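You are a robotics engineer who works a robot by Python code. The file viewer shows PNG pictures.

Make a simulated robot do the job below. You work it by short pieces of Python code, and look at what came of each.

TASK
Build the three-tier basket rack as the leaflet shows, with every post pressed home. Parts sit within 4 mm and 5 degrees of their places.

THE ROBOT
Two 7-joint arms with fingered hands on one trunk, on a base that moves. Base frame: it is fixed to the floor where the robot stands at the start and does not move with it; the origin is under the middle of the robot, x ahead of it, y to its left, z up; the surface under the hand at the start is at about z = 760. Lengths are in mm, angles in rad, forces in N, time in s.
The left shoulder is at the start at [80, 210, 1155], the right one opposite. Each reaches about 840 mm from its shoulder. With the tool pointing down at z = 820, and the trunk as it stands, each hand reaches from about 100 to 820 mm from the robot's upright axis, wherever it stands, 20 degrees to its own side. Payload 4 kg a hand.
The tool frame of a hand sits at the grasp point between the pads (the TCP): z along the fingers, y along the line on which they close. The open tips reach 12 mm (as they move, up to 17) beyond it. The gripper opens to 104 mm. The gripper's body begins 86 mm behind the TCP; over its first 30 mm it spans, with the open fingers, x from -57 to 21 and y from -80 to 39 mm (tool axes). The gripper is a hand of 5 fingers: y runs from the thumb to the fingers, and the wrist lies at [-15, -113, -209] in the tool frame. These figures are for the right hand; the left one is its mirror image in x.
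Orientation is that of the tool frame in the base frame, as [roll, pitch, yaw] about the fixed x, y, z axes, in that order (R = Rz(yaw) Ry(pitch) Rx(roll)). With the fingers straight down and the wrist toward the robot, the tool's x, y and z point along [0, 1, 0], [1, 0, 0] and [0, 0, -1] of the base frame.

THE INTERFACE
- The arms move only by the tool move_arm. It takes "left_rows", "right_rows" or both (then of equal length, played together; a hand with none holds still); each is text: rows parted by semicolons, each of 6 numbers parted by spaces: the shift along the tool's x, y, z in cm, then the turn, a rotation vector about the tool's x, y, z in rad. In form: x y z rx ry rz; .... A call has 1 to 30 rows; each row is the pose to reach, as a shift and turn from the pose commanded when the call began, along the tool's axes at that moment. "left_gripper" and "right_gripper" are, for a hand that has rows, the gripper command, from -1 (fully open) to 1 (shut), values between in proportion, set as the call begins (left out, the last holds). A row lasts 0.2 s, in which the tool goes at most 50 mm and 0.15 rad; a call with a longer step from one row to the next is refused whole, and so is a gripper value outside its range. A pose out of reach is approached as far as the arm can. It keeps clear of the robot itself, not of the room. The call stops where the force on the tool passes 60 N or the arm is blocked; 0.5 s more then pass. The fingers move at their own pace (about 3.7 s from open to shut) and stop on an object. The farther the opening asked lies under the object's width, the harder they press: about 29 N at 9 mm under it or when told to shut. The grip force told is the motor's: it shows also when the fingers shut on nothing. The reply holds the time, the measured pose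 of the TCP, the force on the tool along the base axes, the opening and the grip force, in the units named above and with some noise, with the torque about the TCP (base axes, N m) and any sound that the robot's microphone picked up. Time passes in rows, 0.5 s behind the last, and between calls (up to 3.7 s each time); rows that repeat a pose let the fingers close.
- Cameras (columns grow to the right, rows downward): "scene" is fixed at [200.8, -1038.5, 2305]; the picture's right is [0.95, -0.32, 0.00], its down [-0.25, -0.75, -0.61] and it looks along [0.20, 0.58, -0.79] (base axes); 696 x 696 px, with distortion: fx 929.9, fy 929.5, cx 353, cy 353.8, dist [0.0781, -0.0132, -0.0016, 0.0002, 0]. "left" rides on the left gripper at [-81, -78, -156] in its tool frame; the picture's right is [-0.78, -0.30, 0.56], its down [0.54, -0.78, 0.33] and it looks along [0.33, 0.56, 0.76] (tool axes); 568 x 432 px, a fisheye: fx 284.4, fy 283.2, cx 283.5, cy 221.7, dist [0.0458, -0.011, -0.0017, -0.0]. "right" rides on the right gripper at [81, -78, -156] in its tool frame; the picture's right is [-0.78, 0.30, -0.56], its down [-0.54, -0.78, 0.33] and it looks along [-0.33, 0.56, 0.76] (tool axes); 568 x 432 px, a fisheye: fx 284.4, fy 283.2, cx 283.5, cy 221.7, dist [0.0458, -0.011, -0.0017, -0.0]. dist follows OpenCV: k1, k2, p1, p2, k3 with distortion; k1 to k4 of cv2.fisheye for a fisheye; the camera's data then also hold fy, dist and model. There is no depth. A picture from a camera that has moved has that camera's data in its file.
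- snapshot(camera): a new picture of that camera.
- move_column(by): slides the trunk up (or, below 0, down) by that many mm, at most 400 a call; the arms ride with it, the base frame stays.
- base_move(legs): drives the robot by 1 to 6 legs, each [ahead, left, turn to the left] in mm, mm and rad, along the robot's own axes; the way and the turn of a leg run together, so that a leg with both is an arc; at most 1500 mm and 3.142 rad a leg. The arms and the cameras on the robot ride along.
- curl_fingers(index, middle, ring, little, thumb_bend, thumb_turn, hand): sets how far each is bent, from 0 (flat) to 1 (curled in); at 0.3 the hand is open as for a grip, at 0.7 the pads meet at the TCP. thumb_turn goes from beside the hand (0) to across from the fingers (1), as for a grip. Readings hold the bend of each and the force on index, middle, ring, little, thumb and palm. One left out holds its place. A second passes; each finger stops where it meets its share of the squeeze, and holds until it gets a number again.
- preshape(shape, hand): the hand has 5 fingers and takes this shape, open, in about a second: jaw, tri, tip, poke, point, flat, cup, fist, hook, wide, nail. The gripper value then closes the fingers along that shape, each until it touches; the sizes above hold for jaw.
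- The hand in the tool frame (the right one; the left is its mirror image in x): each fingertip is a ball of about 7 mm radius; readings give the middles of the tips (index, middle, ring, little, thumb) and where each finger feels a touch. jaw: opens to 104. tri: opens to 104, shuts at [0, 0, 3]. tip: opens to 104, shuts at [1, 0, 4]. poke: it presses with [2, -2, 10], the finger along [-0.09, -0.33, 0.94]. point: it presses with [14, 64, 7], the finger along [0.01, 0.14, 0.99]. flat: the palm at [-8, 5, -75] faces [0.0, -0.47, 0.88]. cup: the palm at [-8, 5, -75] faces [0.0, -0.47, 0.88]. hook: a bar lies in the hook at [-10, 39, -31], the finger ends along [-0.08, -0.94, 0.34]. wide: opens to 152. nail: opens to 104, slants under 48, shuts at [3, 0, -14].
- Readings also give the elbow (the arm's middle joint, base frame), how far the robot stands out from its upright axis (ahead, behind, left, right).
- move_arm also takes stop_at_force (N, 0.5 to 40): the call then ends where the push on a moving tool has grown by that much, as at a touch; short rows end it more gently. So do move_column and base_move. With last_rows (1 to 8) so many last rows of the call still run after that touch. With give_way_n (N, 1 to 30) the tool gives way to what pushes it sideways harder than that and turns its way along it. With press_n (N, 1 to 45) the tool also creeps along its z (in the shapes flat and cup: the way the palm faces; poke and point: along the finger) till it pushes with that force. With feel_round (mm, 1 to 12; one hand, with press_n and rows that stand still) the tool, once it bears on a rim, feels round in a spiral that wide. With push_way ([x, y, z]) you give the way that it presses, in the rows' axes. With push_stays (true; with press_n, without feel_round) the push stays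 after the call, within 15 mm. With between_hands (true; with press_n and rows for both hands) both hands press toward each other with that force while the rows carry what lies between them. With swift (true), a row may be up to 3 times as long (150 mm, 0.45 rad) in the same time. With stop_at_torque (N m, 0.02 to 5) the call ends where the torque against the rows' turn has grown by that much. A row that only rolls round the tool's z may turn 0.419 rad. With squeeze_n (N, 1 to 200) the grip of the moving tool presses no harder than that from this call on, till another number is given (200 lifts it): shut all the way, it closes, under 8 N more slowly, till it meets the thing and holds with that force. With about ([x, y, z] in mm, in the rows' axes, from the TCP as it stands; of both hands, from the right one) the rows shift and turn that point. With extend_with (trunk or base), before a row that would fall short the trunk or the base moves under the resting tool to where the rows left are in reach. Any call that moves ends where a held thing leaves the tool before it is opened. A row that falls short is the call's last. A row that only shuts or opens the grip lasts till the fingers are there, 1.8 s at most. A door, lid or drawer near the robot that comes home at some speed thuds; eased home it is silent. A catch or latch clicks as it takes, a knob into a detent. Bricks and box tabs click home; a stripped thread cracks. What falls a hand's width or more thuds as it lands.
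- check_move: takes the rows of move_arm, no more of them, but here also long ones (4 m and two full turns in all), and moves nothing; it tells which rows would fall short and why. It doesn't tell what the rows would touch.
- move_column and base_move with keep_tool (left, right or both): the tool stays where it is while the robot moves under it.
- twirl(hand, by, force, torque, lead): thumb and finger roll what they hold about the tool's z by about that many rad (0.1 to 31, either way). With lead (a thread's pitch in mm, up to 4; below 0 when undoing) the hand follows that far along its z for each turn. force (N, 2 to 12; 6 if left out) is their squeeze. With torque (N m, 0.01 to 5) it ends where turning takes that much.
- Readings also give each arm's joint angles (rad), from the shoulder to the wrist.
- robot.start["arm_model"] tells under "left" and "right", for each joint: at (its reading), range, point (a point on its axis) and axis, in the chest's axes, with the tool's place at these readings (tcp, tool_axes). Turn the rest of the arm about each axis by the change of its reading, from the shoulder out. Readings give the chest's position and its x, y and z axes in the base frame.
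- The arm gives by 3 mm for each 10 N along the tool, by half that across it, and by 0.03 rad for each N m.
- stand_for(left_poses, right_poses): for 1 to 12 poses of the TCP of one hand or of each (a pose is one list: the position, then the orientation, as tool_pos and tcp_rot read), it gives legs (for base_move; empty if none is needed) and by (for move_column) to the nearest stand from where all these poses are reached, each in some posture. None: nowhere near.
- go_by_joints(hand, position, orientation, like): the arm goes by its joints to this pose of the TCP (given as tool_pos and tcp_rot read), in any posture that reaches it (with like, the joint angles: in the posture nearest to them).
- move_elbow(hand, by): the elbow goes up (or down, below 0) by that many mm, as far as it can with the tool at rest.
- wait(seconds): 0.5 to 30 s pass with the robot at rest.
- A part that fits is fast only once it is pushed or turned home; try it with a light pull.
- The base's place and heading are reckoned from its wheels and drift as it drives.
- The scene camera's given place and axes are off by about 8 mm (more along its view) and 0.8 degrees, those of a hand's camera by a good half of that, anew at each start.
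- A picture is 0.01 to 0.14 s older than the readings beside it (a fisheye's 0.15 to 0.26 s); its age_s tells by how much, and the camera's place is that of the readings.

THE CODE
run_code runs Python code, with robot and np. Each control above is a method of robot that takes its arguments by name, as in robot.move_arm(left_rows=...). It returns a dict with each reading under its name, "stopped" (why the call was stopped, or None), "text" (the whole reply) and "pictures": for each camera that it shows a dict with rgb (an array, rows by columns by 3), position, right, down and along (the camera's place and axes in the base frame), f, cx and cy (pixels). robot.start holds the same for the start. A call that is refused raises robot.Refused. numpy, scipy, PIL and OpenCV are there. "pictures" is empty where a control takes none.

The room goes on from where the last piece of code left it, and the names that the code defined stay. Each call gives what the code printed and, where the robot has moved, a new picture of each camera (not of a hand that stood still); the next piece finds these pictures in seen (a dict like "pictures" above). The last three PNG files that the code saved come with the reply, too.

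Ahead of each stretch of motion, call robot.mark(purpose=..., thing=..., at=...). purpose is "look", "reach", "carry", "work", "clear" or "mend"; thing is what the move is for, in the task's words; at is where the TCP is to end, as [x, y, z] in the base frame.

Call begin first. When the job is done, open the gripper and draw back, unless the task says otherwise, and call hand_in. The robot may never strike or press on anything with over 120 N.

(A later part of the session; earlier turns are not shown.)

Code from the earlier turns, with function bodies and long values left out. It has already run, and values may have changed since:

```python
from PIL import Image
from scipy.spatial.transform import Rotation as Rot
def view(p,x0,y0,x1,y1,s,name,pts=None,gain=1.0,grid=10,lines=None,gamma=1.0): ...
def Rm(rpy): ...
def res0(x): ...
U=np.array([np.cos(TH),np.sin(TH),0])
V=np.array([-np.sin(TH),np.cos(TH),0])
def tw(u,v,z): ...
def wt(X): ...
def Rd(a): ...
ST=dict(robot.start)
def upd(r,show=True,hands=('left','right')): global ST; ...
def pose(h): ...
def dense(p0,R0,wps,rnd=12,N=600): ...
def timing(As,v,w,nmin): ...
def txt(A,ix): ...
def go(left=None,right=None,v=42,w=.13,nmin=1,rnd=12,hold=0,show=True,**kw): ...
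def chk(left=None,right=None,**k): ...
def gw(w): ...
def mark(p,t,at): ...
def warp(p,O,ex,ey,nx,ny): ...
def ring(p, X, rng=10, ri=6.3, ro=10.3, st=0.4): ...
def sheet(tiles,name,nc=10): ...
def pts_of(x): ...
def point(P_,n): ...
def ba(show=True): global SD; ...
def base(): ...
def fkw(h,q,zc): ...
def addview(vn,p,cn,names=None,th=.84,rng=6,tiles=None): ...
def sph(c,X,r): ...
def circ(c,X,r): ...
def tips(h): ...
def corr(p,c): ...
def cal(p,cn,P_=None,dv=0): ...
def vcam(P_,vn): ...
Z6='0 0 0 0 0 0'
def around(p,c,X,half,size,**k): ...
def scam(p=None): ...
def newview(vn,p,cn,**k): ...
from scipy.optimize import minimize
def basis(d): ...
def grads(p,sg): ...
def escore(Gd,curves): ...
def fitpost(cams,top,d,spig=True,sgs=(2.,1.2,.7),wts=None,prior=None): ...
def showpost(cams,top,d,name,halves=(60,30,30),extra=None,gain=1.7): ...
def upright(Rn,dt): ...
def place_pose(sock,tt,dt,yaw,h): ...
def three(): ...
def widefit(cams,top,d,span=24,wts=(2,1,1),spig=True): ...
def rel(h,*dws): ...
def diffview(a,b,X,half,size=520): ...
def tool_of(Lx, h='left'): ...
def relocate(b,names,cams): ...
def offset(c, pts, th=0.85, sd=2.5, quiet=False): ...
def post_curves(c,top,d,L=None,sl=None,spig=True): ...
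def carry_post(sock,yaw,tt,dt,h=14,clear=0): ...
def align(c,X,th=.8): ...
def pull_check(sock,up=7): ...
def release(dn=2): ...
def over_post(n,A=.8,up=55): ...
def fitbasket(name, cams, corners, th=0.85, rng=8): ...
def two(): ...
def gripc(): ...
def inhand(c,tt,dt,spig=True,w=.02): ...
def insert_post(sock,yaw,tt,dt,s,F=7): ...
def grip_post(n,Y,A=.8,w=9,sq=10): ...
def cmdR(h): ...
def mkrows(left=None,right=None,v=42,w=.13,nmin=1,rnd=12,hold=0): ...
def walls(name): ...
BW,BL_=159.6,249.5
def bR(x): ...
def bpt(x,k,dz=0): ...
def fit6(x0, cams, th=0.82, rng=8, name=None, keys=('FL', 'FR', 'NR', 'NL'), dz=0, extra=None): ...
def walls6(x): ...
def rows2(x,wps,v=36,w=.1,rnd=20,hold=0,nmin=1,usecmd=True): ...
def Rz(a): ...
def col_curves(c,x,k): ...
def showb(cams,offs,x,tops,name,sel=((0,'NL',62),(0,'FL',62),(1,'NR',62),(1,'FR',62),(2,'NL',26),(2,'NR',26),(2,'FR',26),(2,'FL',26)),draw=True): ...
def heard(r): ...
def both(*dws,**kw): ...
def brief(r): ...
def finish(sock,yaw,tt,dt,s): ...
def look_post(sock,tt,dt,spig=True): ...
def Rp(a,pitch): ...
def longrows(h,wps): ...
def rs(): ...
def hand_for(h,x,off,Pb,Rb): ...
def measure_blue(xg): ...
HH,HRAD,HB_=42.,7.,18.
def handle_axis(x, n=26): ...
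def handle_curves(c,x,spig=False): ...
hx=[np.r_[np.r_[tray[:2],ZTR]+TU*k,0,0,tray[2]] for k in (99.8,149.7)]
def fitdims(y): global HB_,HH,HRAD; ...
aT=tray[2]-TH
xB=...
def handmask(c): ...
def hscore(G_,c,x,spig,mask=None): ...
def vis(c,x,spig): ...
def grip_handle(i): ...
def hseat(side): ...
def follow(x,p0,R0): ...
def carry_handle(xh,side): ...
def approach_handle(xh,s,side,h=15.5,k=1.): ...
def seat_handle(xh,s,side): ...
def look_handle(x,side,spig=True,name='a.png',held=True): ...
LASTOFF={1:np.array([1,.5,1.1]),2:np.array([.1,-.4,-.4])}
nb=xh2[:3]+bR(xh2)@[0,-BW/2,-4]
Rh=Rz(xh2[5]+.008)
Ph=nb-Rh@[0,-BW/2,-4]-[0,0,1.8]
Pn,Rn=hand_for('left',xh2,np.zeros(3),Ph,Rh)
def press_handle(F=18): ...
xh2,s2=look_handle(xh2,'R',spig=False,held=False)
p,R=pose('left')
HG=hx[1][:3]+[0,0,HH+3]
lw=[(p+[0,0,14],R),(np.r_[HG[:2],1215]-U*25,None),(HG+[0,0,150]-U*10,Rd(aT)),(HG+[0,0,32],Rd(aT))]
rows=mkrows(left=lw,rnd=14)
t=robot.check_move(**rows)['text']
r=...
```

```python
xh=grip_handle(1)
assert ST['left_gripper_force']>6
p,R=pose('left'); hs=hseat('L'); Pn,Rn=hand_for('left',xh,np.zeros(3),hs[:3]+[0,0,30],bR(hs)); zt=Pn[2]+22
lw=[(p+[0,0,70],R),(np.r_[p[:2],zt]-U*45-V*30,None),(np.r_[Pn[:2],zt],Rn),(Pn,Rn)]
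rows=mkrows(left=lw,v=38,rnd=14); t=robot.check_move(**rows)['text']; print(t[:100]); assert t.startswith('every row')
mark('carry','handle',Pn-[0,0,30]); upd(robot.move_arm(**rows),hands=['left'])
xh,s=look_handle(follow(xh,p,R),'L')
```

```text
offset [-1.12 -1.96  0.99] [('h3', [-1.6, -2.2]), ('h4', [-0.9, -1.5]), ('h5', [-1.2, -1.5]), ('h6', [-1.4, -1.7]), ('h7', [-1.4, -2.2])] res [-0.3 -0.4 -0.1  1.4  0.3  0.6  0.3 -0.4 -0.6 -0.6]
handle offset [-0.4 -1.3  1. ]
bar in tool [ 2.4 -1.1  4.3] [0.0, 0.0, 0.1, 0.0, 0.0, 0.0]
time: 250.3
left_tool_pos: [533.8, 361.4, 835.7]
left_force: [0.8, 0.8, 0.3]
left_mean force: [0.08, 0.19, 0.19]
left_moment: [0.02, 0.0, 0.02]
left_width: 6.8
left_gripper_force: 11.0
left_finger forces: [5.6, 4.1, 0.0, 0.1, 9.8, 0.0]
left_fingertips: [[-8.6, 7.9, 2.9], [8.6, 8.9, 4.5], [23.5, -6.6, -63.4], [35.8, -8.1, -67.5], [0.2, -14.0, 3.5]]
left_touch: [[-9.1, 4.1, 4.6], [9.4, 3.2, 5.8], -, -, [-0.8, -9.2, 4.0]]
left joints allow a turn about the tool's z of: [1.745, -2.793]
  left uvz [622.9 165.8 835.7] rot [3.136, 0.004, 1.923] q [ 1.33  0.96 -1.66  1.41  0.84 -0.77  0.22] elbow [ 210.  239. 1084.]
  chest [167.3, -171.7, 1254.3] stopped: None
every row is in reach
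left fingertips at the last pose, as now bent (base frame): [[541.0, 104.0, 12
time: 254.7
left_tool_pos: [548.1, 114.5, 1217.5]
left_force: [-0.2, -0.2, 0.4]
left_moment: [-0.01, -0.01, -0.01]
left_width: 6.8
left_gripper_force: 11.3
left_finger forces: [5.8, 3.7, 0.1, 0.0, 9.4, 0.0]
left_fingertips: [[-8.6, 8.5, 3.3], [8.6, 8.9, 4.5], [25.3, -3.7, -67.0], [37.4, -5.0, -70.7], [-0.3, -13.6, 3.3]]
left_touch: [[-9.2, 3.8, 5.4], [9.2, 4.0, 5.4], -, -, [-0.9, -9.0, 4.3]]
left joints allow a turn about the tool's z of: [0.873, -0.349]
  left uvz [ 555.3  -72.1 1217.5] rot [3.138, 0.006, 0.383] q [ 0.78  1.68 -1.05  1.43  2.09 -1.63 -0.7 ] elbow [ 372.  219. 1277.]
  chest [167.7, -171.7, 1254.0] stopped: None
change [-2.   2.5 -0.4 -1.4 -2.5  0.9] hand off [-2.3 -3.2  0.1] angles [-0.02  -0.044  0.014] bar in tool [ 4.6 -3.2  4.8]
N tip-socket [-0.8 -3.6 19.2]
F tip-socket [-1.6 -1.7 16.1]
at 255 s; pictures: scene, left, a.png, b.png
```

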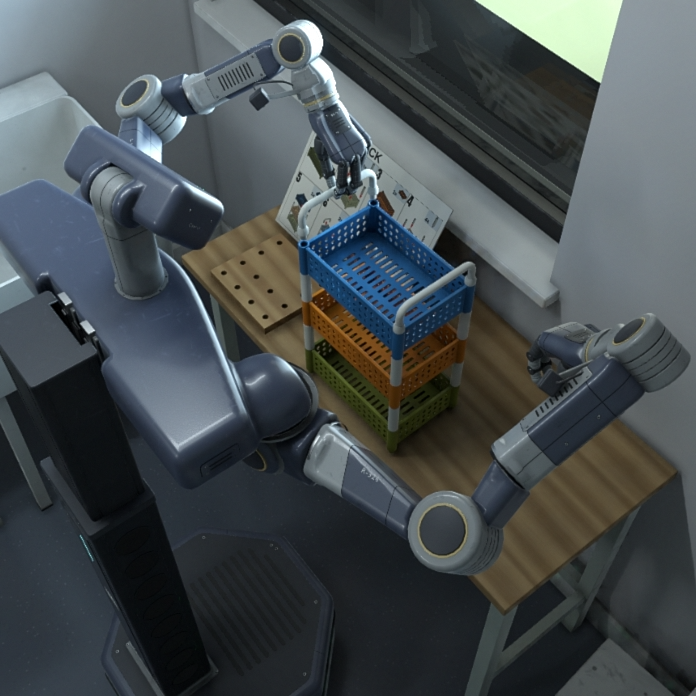

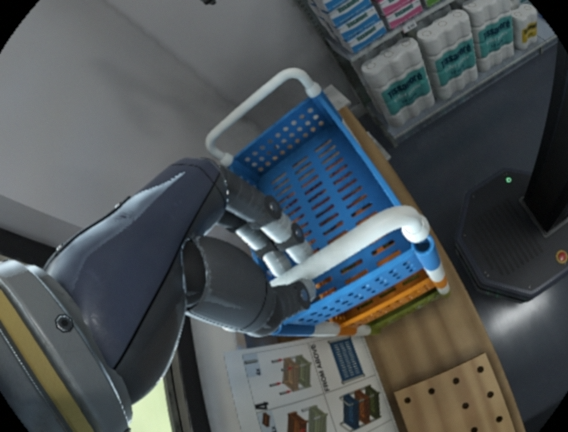

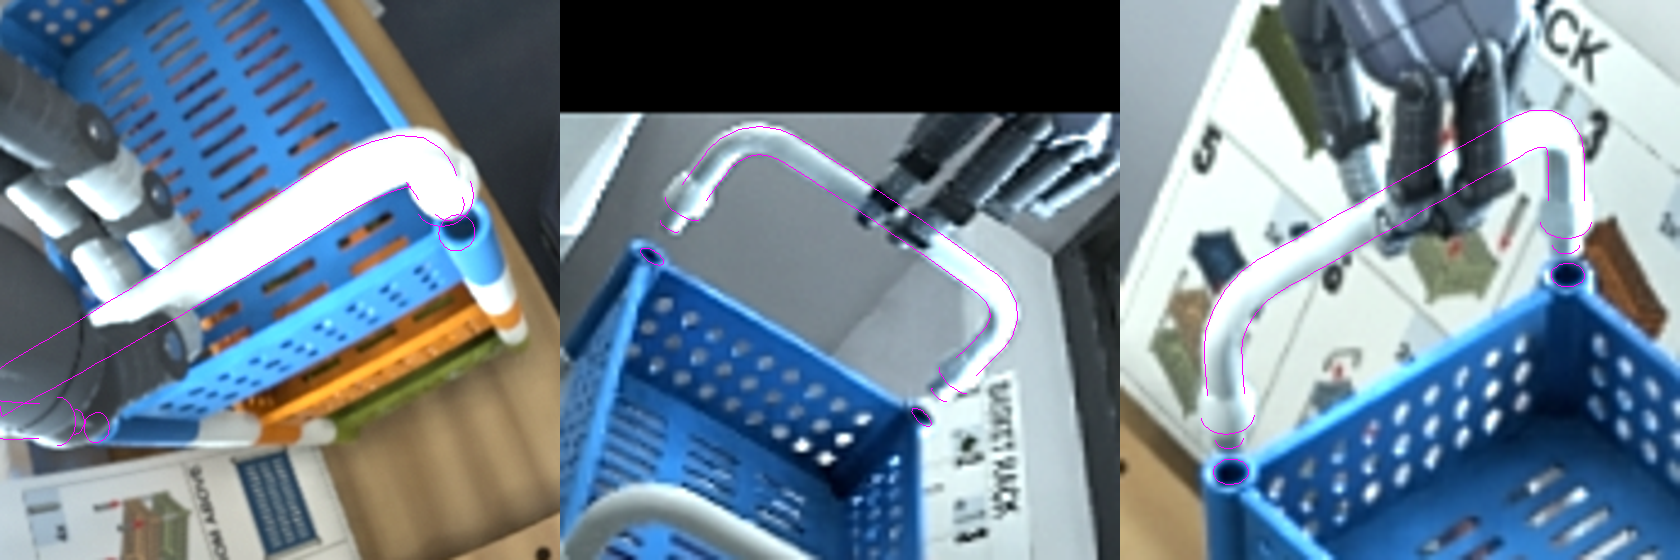

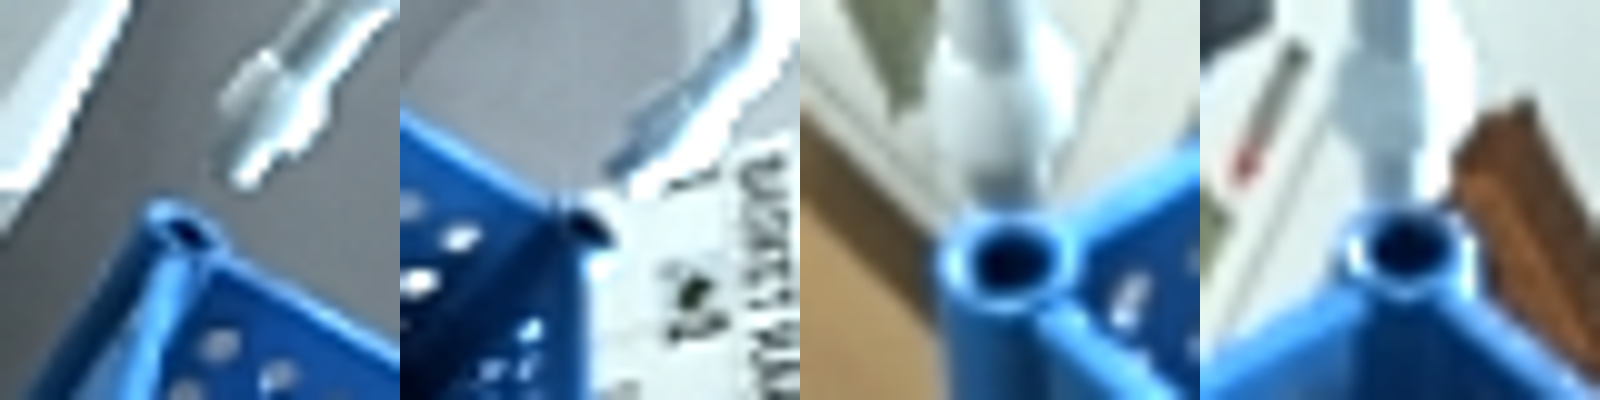

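```python
x_grasp=follow(hx[1]+np.r_[-.4,-1.3,1,0,0,0],p,R)
cams=three(); c=cams[0]; m=vis(c,x_grasp,False); pN,RN=pose('left'); res=[]
T_=np.array(ST['left_touch'][0])/4+np.array(ST['left_touch'][1])/4+np.array(ST['left_touch'][4])/2; gc=pN+RN@T_
R0_=bR(x_grasp); bar=x_grasp[:3]+HH*R0_[:,2]
def un(e):
    Rn=R0_@Rot.from_rotvec(e[3:6]/[80,55,80]).as_matrix(); return np.r_[bar+R0_@e[:3]-HH*Rn[:,2],Rot.from_matrix(Rn).as_euler('xyz')]
for i in (1,2): cams[i]['position']=cams[i]['position']-LASTOFF[i]
Gs=[grads(c_,.8) for c_ in cams]; rng_=np.random.default_rng(0)
def f(e):
    y=un(e); s=e[6:]; d=(y[:3]+HH*bR(y)[:,2]-gc)@bR(y)
    return -1.5*hscore(Gs[0],cams[0],y,False,m)-sum(hscore(G_,c_,y+np.r_[s,0,0,0],True) for c_,G_ in zip(cams[1:],Gs[1:]))+.004*s@s+.01*(d[0]**2+d[2]**2)+.003*e[3:6]@e[3:6]
for k in range(10):
    e=rng_.normal(0,1.2,9); o_=minimize(f,e,method='Nelder-Mead',options=dict(initial_simplex=np.vstack([e,e+np.eye(9)]),maxfev=1200,adaptive=True)); res.append((o_.fun,o_.x))
res.sort(key=lambda a:a[0])
for fv,e in res[:5]:
    y=un(e); print(round(fv,3),e.round(1),[(y[:3]+e[6:]+bR(y)@[0,sg*BW/2,-12]-bpt(xB,k+'L')).round(1) for k,sg in (('N',-1),('F',1))])
e=res[0][1]; xh,s=un(e),e[6:]
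Image.fromarray(np.hstack([around(c_,c_,xh[:3]+[0,0,12]-(1-k)*55*bR(xh)[:,1],h,560,gain=1.1,grid=0,lines=handle_curves(c_,xh+np.r_[s*k,0,0,0],bool(k))+[circ(c_,bpt(xB,a+'L')-s*(1-k),6.3) for a in 'NF']) for c_,h,k in zip(cams,(70,50,52),(0,1,1))])).save('a.png')
```

```text
-3.607 [-1.9 -0.3 -0.4 -1.  -3.7  0.7 -0.9 -1.9  0.1] [array([-1.1, -4.6, 18.9]), array([-1.7, -3.1, 16.6])]
-3.607 [-1.9 -0.3 -0.4 -1.  -3.7  0.7 -0.8 -2.   0.2] [array([-1.1, -4.6, 18.9]), array([-1.7, -3.2, 16.7])]
-3.607 [-1.8 -0.3 -0.4 -1.  -3.7  0.7 -0.8 -2.1  0.3] [array([-1. , -4.7, 19. ]), array([-1.6, -3.2, 16.7])]
-3.606 [-1.8 -0.1 -0.4 -0.7 -3.8  0.6 -1.2 -2.   0.2] [array([-1.1, -4.6, 18.7]), array([-1.7, -3.2, 16.9])]
-3.606 [-1.8 -0.1 -0.4 -0.8 -3.8  0.6 -1.2 -1.9  0.1] [array([-1.1, -4.5, 18.7]), array([-1.7, -3.1, 16.8])]
at 255 s; pictures: a.png
```

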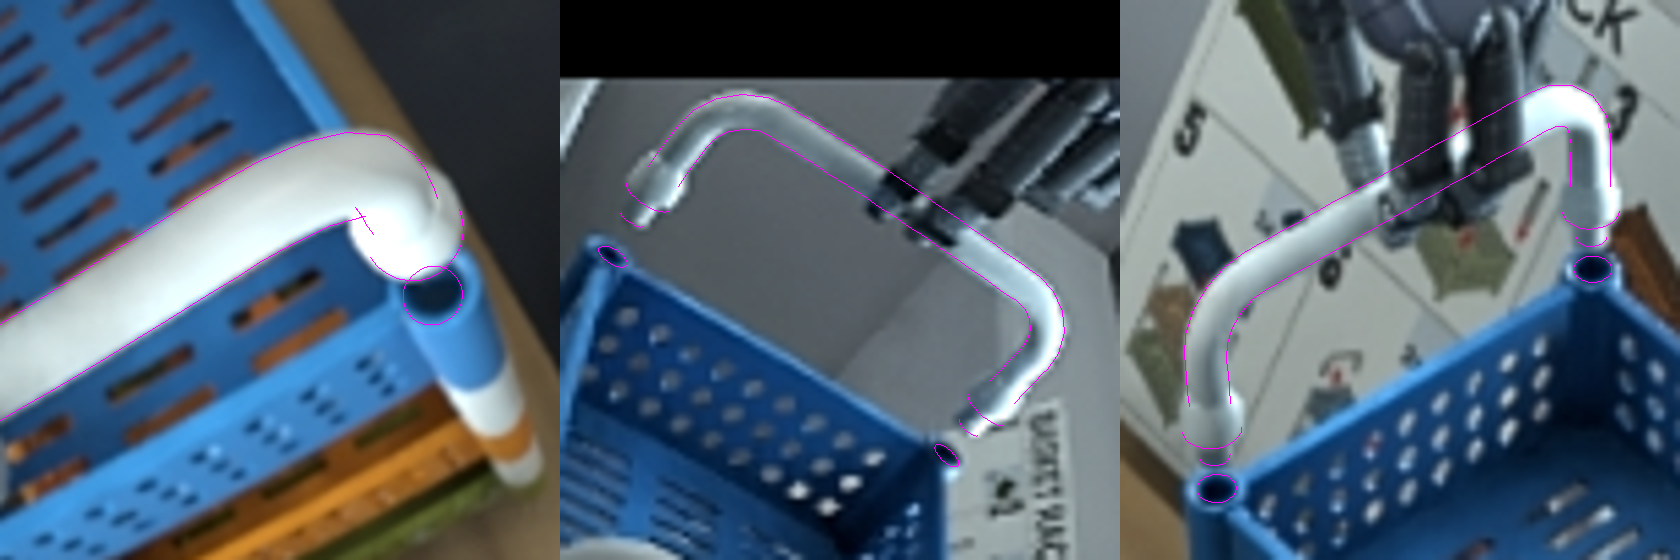

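```python
xh,s=approach_handle(xh,s,'L',h=15,k=.9)
```

```text
[0.3, -0.3, -0.4] [5.8, 3.8, 0.0, 0.0, 9.4, 0.0]
change [-0.2 -1.7  0.3 -0.1  0.7 -0. ] hand off [ 0.3 -1.6 -0.4] angles [0.002 0.004 0.001] bar in tool [ 0.  -3.2  4.5]
N tip-socket [-0.9  0.5  1.7]
F tip-socket [-1.   0.8  2. ]
at 256 s; pictures: scene, left, a.png, b.png
```

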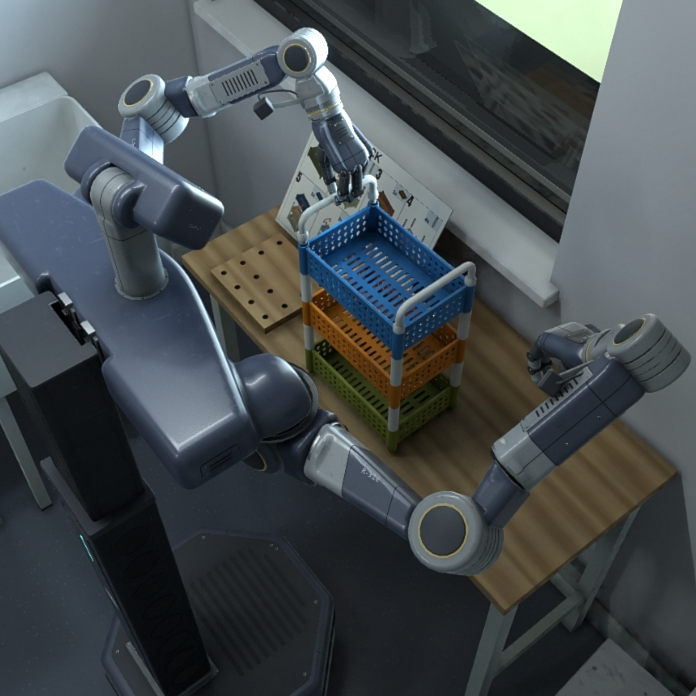

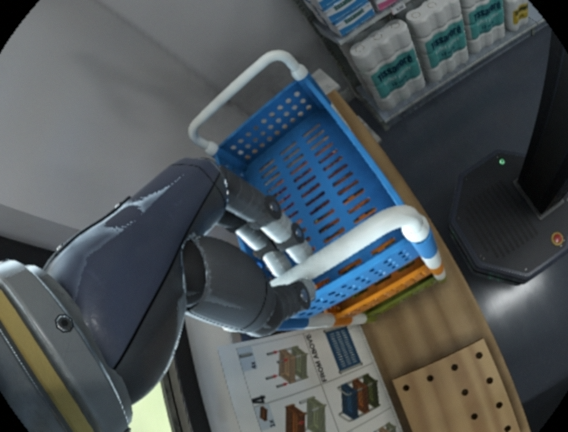

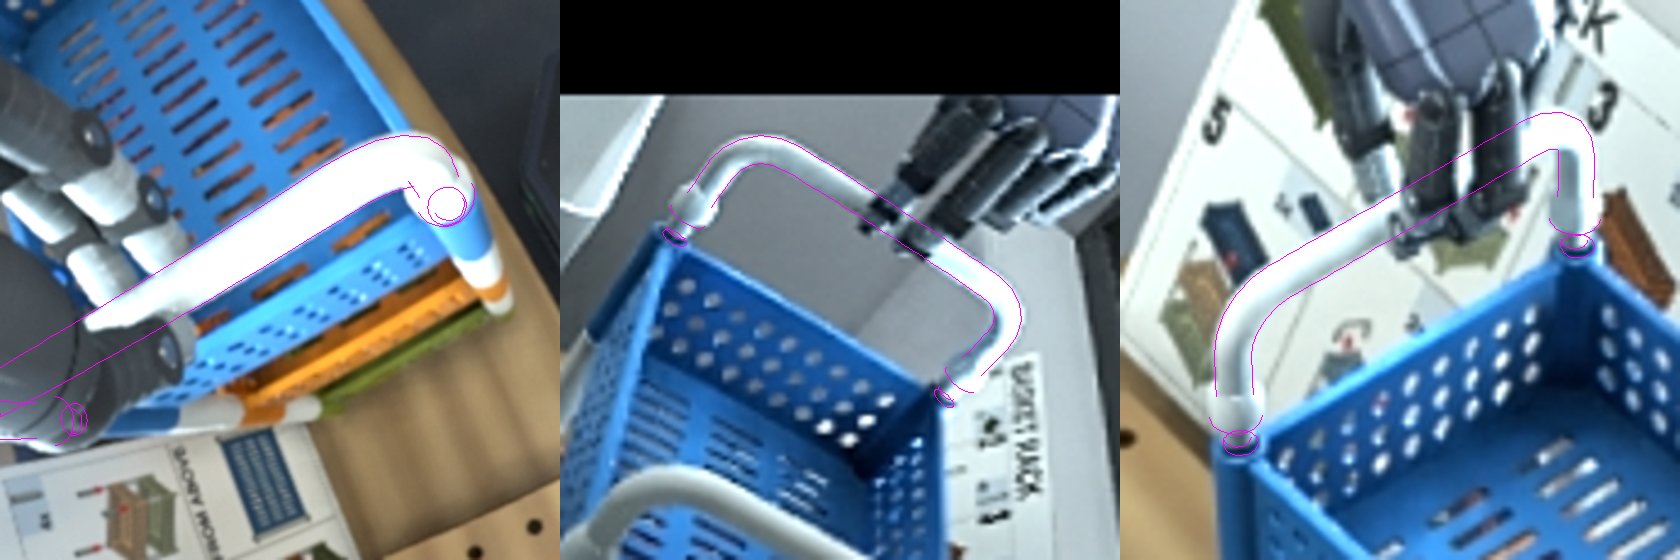

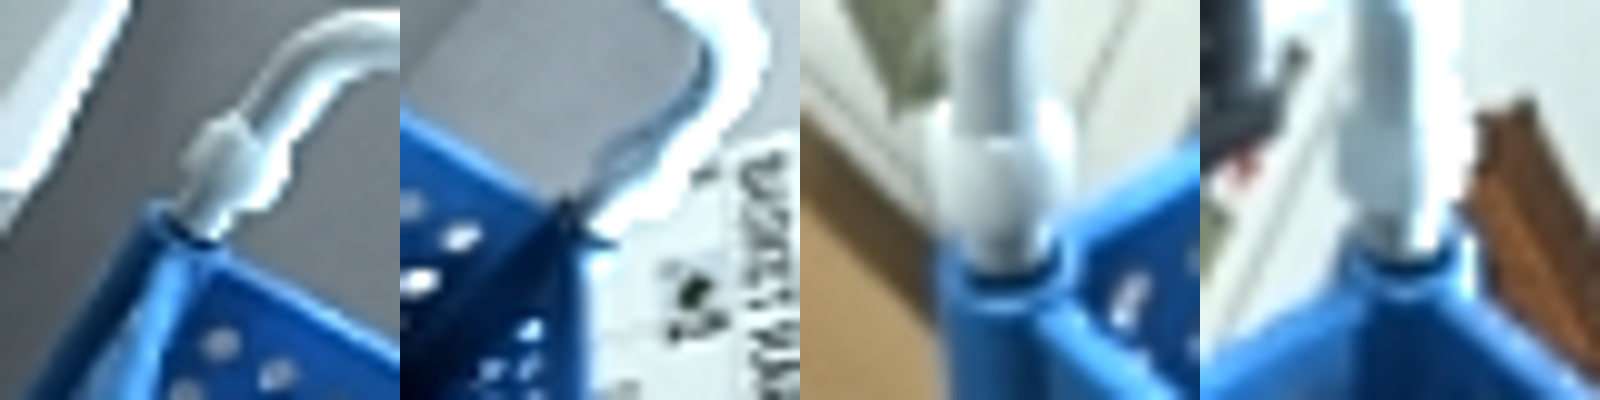

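```python
p,R=pose('left'); mark('work','handle',p-[0,0,14])
r=upd(robot.move_arm(left_rows=rel('left',*[(.6,-.4,-z) for z in (3,6.5,10,13,15,16.5,17.5)]),stop_at_force=7),hands=['left'])
xh,s=look_handle(follow(xh,p,R),'L',spig=False)
```

```text
time: 258.6
left_tool_pos: [550.6, 112.6, 1188.3]
left_force: [0.5, -1.4, 2.5]
left_moment: [-0.01, -0.02, 0.05]
left_width: 9.1
left_gripper_force: 11.1
left_finger forces: [6.4, 4.2, 0.1, 0.0, 10.6, 0.0]
left_fingertips: [[-8.6, 8.5, 3.3], [8.4, 8.6, 3.7], [25.3, -3.7, -67.0], [37.4, -5.0, -70.7], [-0.5, -14.1, 1.9]]
left_touch: [[-8.9, 3.7, 4.1], [7.8, 4.4, 4.2], -, -, [-1.4, -8.6, 3.4]]
left joints allow a turn about the tool's z of: [1.047, -0.524]
stopped in row 7 (left hand): the force on the tool changed by as much as was asked; the commanded pose now lies on the row's line, as far along as the tool got
  left uvz [ 557.   -74.7 1188.3] rot [-3.087, -0.011, 0.374] q [ 0.78  1.65 -1.1   1.48  2.02 -1.61 -0.71] elbow [ 377.  218. 1268.]
  chest [168.0, -171.6, 1254.1] stopped: stopped in row 7 (left hand): the force on the tool changed by as much as was asked; the commanded pose now lies on the row's line, as far along as the tool got
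change [-0.9  1.3  0.8 -0.1 -1.5  0.1] hand off [-0.5 -1.1 -0.6] angles [ 0.    -0.023  0.002] bar in tool [ 1.3 -4.2  3.7]
N tip-socket [  0.5  -1.1 -11. ]
F tip-socket [  0.3  -0.8 -10.9]
at 259 s; pictures: scene, left, a.png, b.png
```

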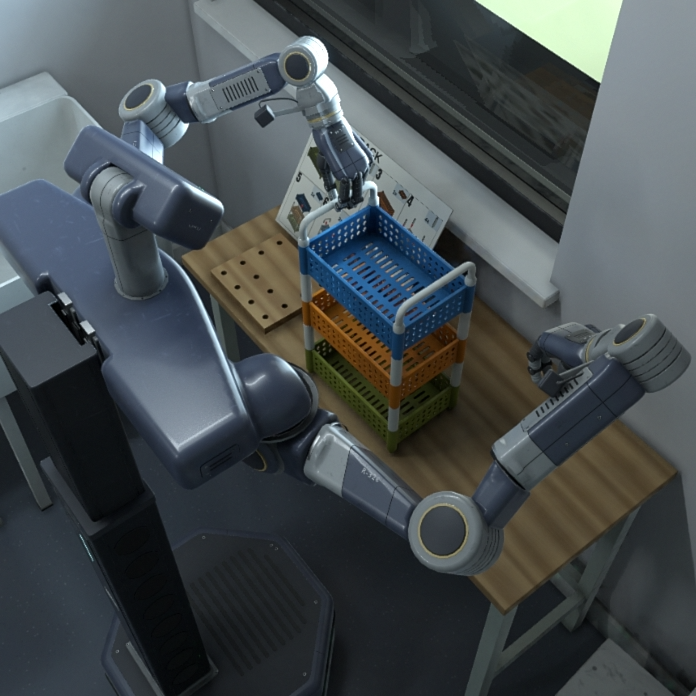

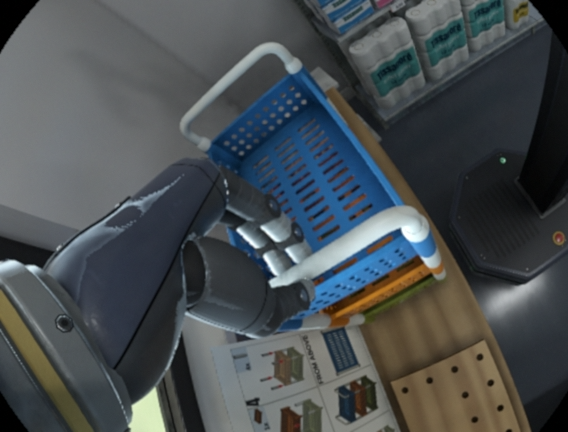

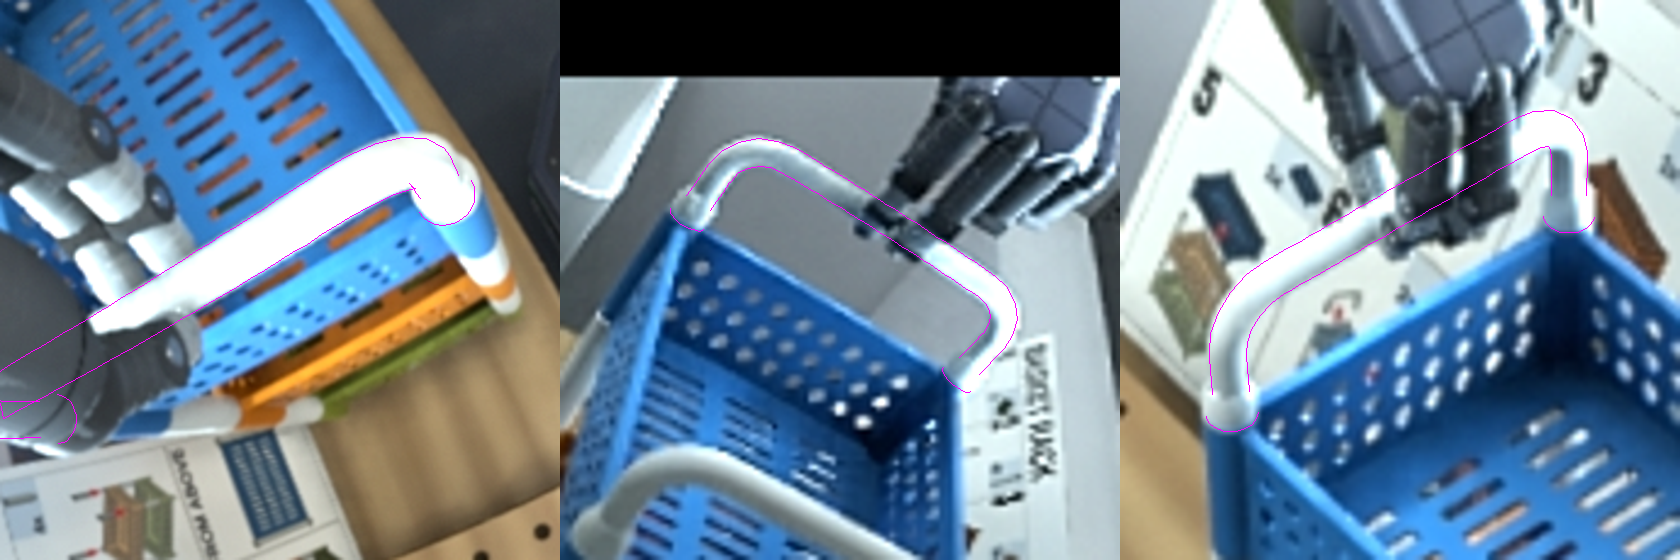

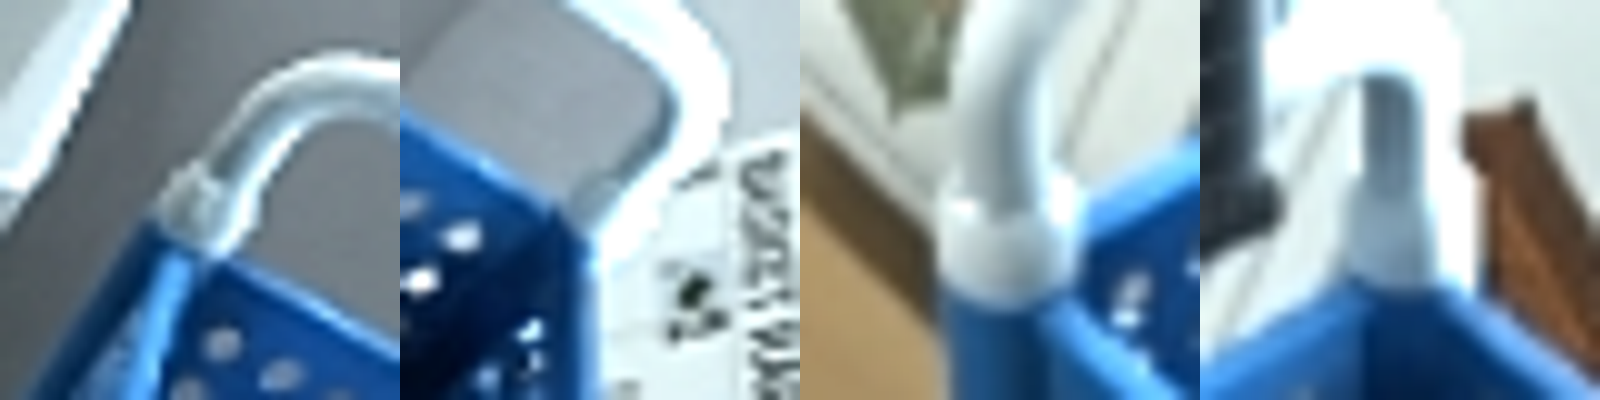

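```python
p,R=pose('left'); print(p, wt(p)); print(R)
print(pose('right'))
try:
    print(chk(left=[(p+np.array([0,0,45]),R),(tw(480,120,1270),R)]))
except Exception as e: print('err',e)
```

```text
[ 550.6  112.6 1188.3] [ 557.0117  -74.6797 1188.3   ]
[[ 0.9308  0.3654 -0.0097]
 [ 0.3653 -0.9293  0.0548]
 [ 0.011  -0.0546 -0.9984]]
(array([ 692. , -409.2, 1267.5]), array([[-0.9955, -0.0945,  0.0044],
       [-0.0945,  0.9955,  0.006 ],
       [-0.005 ,  0.0056, -1.    ]]))
every row is in reach
left fingertips at the last pose, as now bent (base frame): [[408.0, 261.0, 1265.0], [423.0, 267.0, 1265.0], [435.0, 282.0, 1335.0], [446.0, 287.0, 1341.0], [407.0, 285.0, 1268.0]]
None
at 259 s; pictures: scene
```

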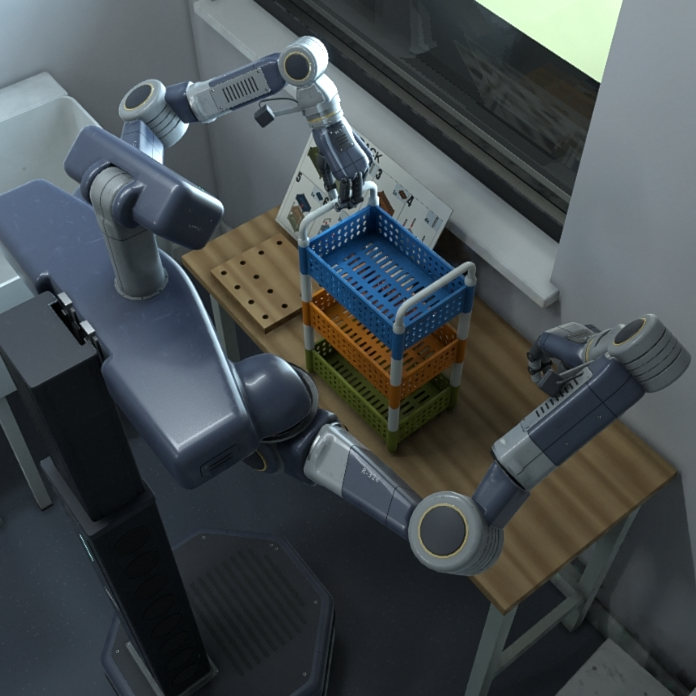

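```python
p,R=pose('left')
mark('clear','handle',p+np.array([0,0,45]))
r=upd(robot.move_arm(left_rows=rel('left',(0,0,1),(0,0,1),(0,0,1)),left_gripper=gw(34)),hands=['left'])
p,R=pose('left')
r=go(left=[(p+np.array([0,0,45]),R)],v=18)
cams=three()
```

```text
time: 259.7
left_tool_pos: [549.2, 113.8, 1187.1]
left_force: [-0.2, 0.2, 0.0]
left_mean force: [0.28, -0.33, 0.69]
left_moment: [-0.04, 0.0, -0.01]
left_width: 29.8
left_gripper_force: 0.1
left_finger forces: [0.1, 0.1, 0.0, 0.0, 0.0, 0.1]
left_fingertips: [[-9.0, 22.6, 3.7], [7.7, 22.5, 3.6], [25.2, -7.0, -61.3], [37.4, -8.5, -66.6], [0.3, -23.3, 2.9]]
left joints allow a turn about the tool's z of: [1.047, -0.524]
  left uvz [ 556.1  -73.1 1187.1] rot [-3.087, -0.011, 0.374] q [ 0.78  1.65 -1.09  1.48  2.02 -1.61 -0.71] elbow [ 373.  220. 1268.]
  chest [168.3, -171.3, 1254.1] stopped: None
time: 261.1
left_tool_pos: [549.7, 115.4, 1233.6]
left_force: [0.4, -0.1, 0.8]
left_moment: [-0.02, -0.04, 0.02]
left_width: 33.0
left_gripper_force: 0.1
left_finger forces: [0.1, 0.1, 0.0, 0.1, 0.0, 0.0]
left_fingertips: [[-8.9, 24.9, 4.1], [8.4, 24.6, 3.9], [25.5, -6.7, -55.9], [37.3, -8.3, -62.9], [0.0, -24.3, 3.4]]
left joints allow a turn about the tool's z of: [0.698, -0.175]
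  left uvz [ 557.1  -71.7 1233.6] rot [-3.087, -0.011, 0.374] q [ 0.74  1.73 -1.02  1.4   2.06 -1.69 -0.68] elbow [ 381.  208. 1291.]
  chest [168.3, -171.3, 1254.1] stopped: None
at 261 s; pictures: scene, left
```

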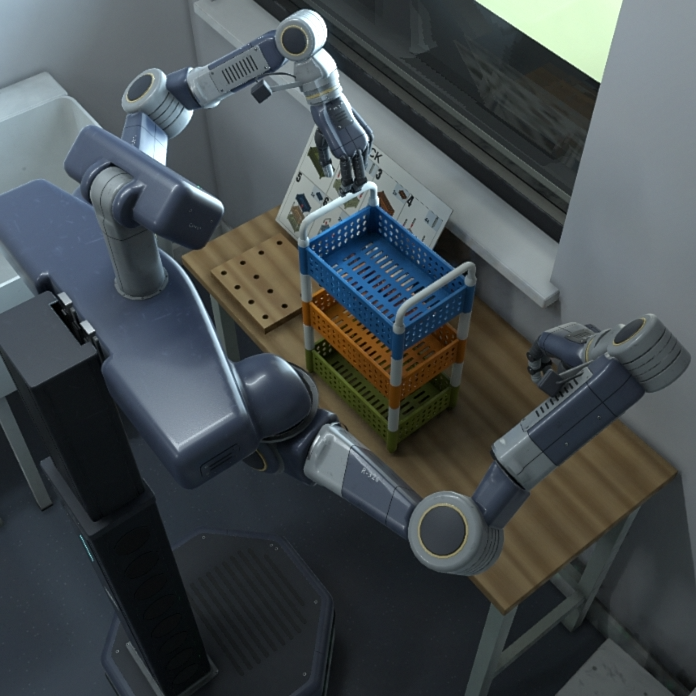

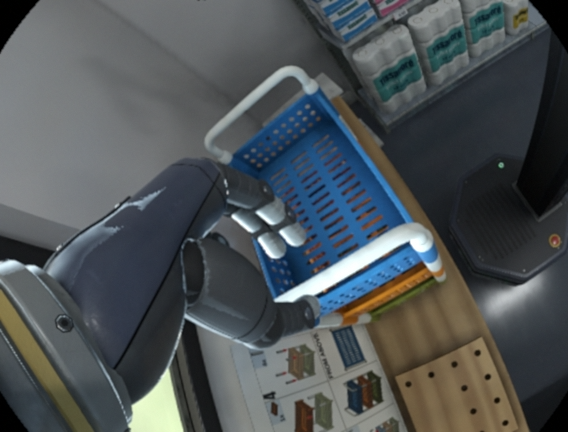

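```python
print(hseat('L'),hseat('R'))
try:
    print(look_handle(hseat('L'),'L'))
except Exception as e: print('err',e)
```

```text
[ 549.8987  115.5782 1131.3       0.        0.       -1.1901] [ 642.6035 -116.0596 1131.3       0.        0.       -1.1901]
change [ -2.3   2.5  45.6  -3.3  -1.3 -13.9] hand off [ 0.1 -0.5  0.8] angles [-0.039 -0.027 -0.173] bar in tool [ 2.7 -2.2  4.9]
N tip-socket [-4.5 13.7 37.6]
F tip-socket [  3.5 -12.9  31.4]
(array([ 549.6576,  116.8858, 1177.0044,   -0.0388,   -0.027 ,   -1.3628]), array([ 0.1304, -0.487 ,  0.8042]))
at 261 s; pictures: a.png, b.png
```

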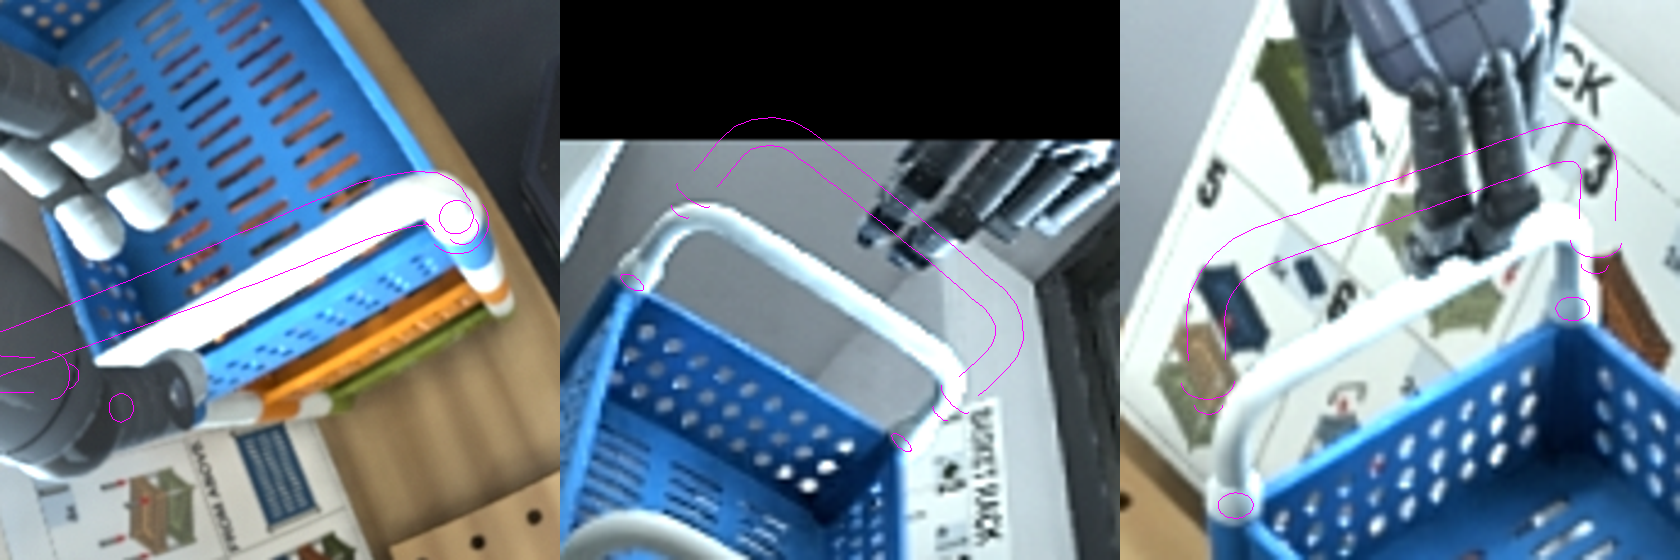

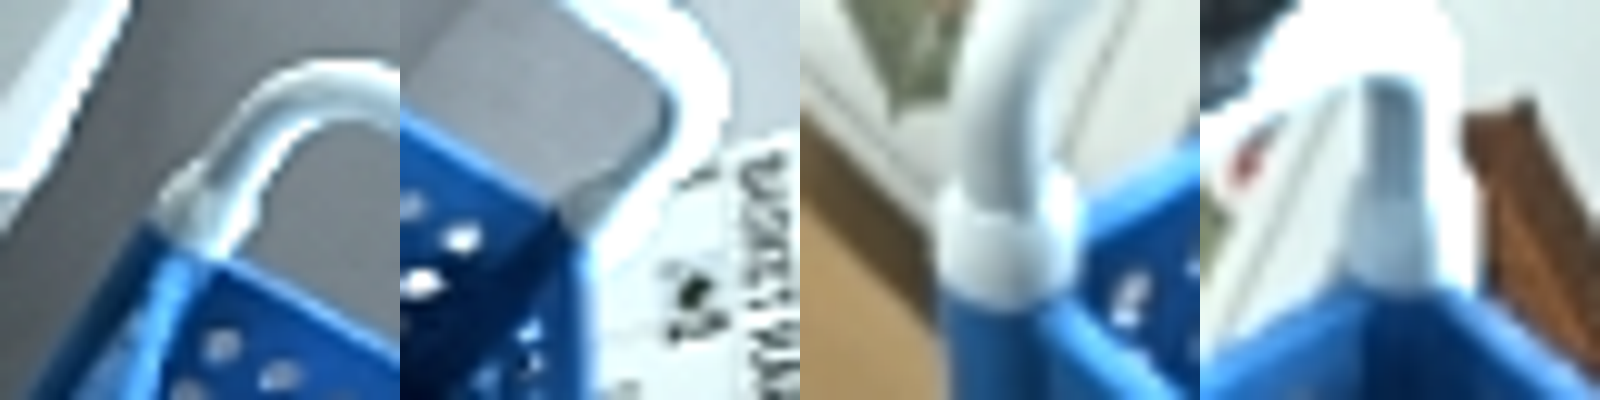

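```python
print(look_handle(hseat('R'),'R',spig=False,held=False,name='c.png'))
print(look_handle(hseat('L'),'L',spig=False,held=False))
```

```text
change [1.4 0.9 1.4 0.1 0.7 0.2] hand off [-1.1  0.4 -1.3] angles [0.001 0.012 0.002] bar in tool [  2.3 253.1  35.2]
N tip-socket [  0.1  -0.  -12. ]
F tip-socket [ -0.    0.3 -11.8]
(array([ 643.7885, -116.4334, 1132.7537,    0.0009,    0.0119,   -1.1881]), array([-1.1256,  0.3518, -1.3333]))
change [-1.3  2.3  0.7 -0.5  0.5  0.3] hand off [-0.6 -2.1 -0.6] angles [-0.007  0.01   0.004] bar in tool [ 2.   1.4 49.8]
N tip-socket [  0.5   0.  -11.4]
F tip-socket [  0.3   0.6 -12.5]
(array([ 551.085 ,  117.947 , 1131.9675,   -0.0068,    0.0097,   -1.1863]), array([-0.6455, -2.1292, -0.6465]))
at 261 s; pictures: c.png, a.png, b.png
```

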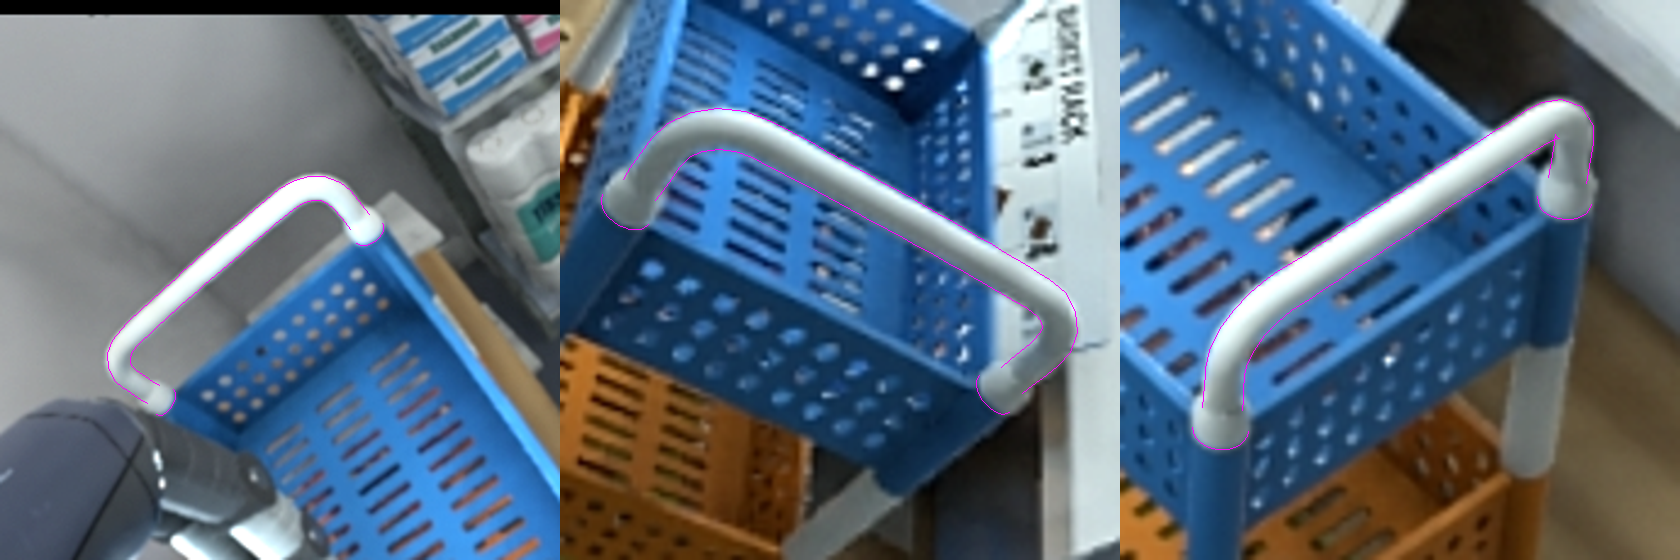

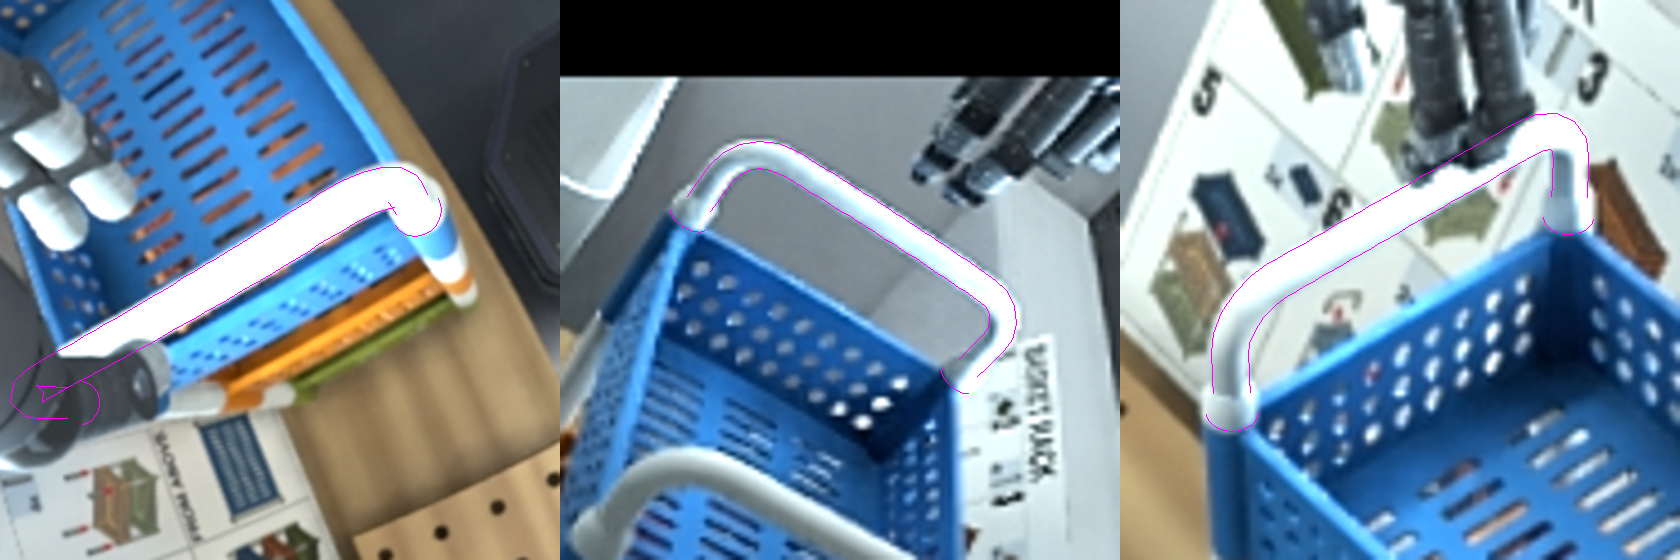

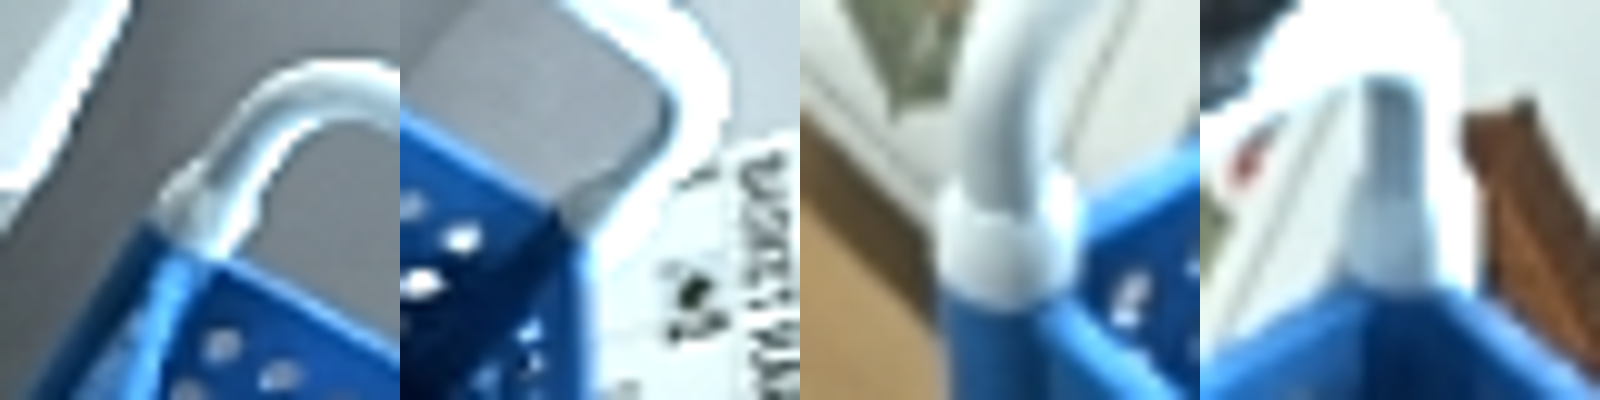

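```python
p,R=pose('left'); pr,Rr=pose('right')
mark('clear','basket rack',tw(480,120,1270))
r=go(left=[(tw(480,120,1270),R)],right=[(pr+np.array([0,0,.5]),Rr)],v=26,left_gripper=-1,right_gripper=-1)
cams=three()
view(cams[2],190,110,520,470,3.4,'a.png',gain=1.4,grid=0)
view(cams[1],0,0,568,432,2.2,'b.png',gain=1.5,grid=0)
view(cams[0],0,0,568,432,2.2,'c.png',gain=1.2,grid=0)
```

```text
time: 264.3
left_tool_pos: [413.8, 270.1, 1268.4]
left_force: [-0.1, 0.2, 0.0]
left_moment: [0.0, 0.02, 0.02]
left_width: 96.5
left_gripper_force: 0.0
left_finger forces: [0.0, 0.0, 0.1, 0.1, 0.0, 0.0]
left_fingertips: [[-8.9, 56.3, 3.8], [9.3, 58.4, 4.1], [25.5, -6.7, -55.9], [37.3, -8.3, -62.9], [0.0, -58.7, 1.3]]
right_tool_pos: [690.9, -409.1, 1269.3]
right_force: [0.0, 0.1, 0.4]
right_moment: [-0.02, -0.04, -0.02]
right_width: 103.9
right_gripper_force: 0.0
right_finger forces: [0.0, 0.0, 0.0, 0.0, 0.0, 0.0]
right_fingertips: [[8.8, 58.6, 2.9], [-8.5, 59.2, 3.7], [-24.8, -7.4, -56.1], [-35.5, -7.4, -61.9], [-0.5, -59.4, 1.7]]
left joints allow a turn about the tool's z of: [0.0, -0.524]
right joints allow a turn about the tool's z of: [0.698, 0.0]
  left uvz [ 479.6  119.  1268.4] rot [-3.087, -0.011, 0.374] q [ 1.24  1.78 -0.95  1.32  2.29 -1.99 -1.04] elbow [ 252.  281. 1304.]
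  right uvz [ 518.  -613.5 1269.3] rot [3.136, 0.006, -3.046] q [ 1.27  1.78 -0.98  1.08  2.2  -1.99 -1.11] elbow [ 256. -711. 1308.]
  chest [167.1, -172.4, 1252.6] stopped: None
at 267 s; pictures: scene, right, left, a.png, b.png, c.png
```

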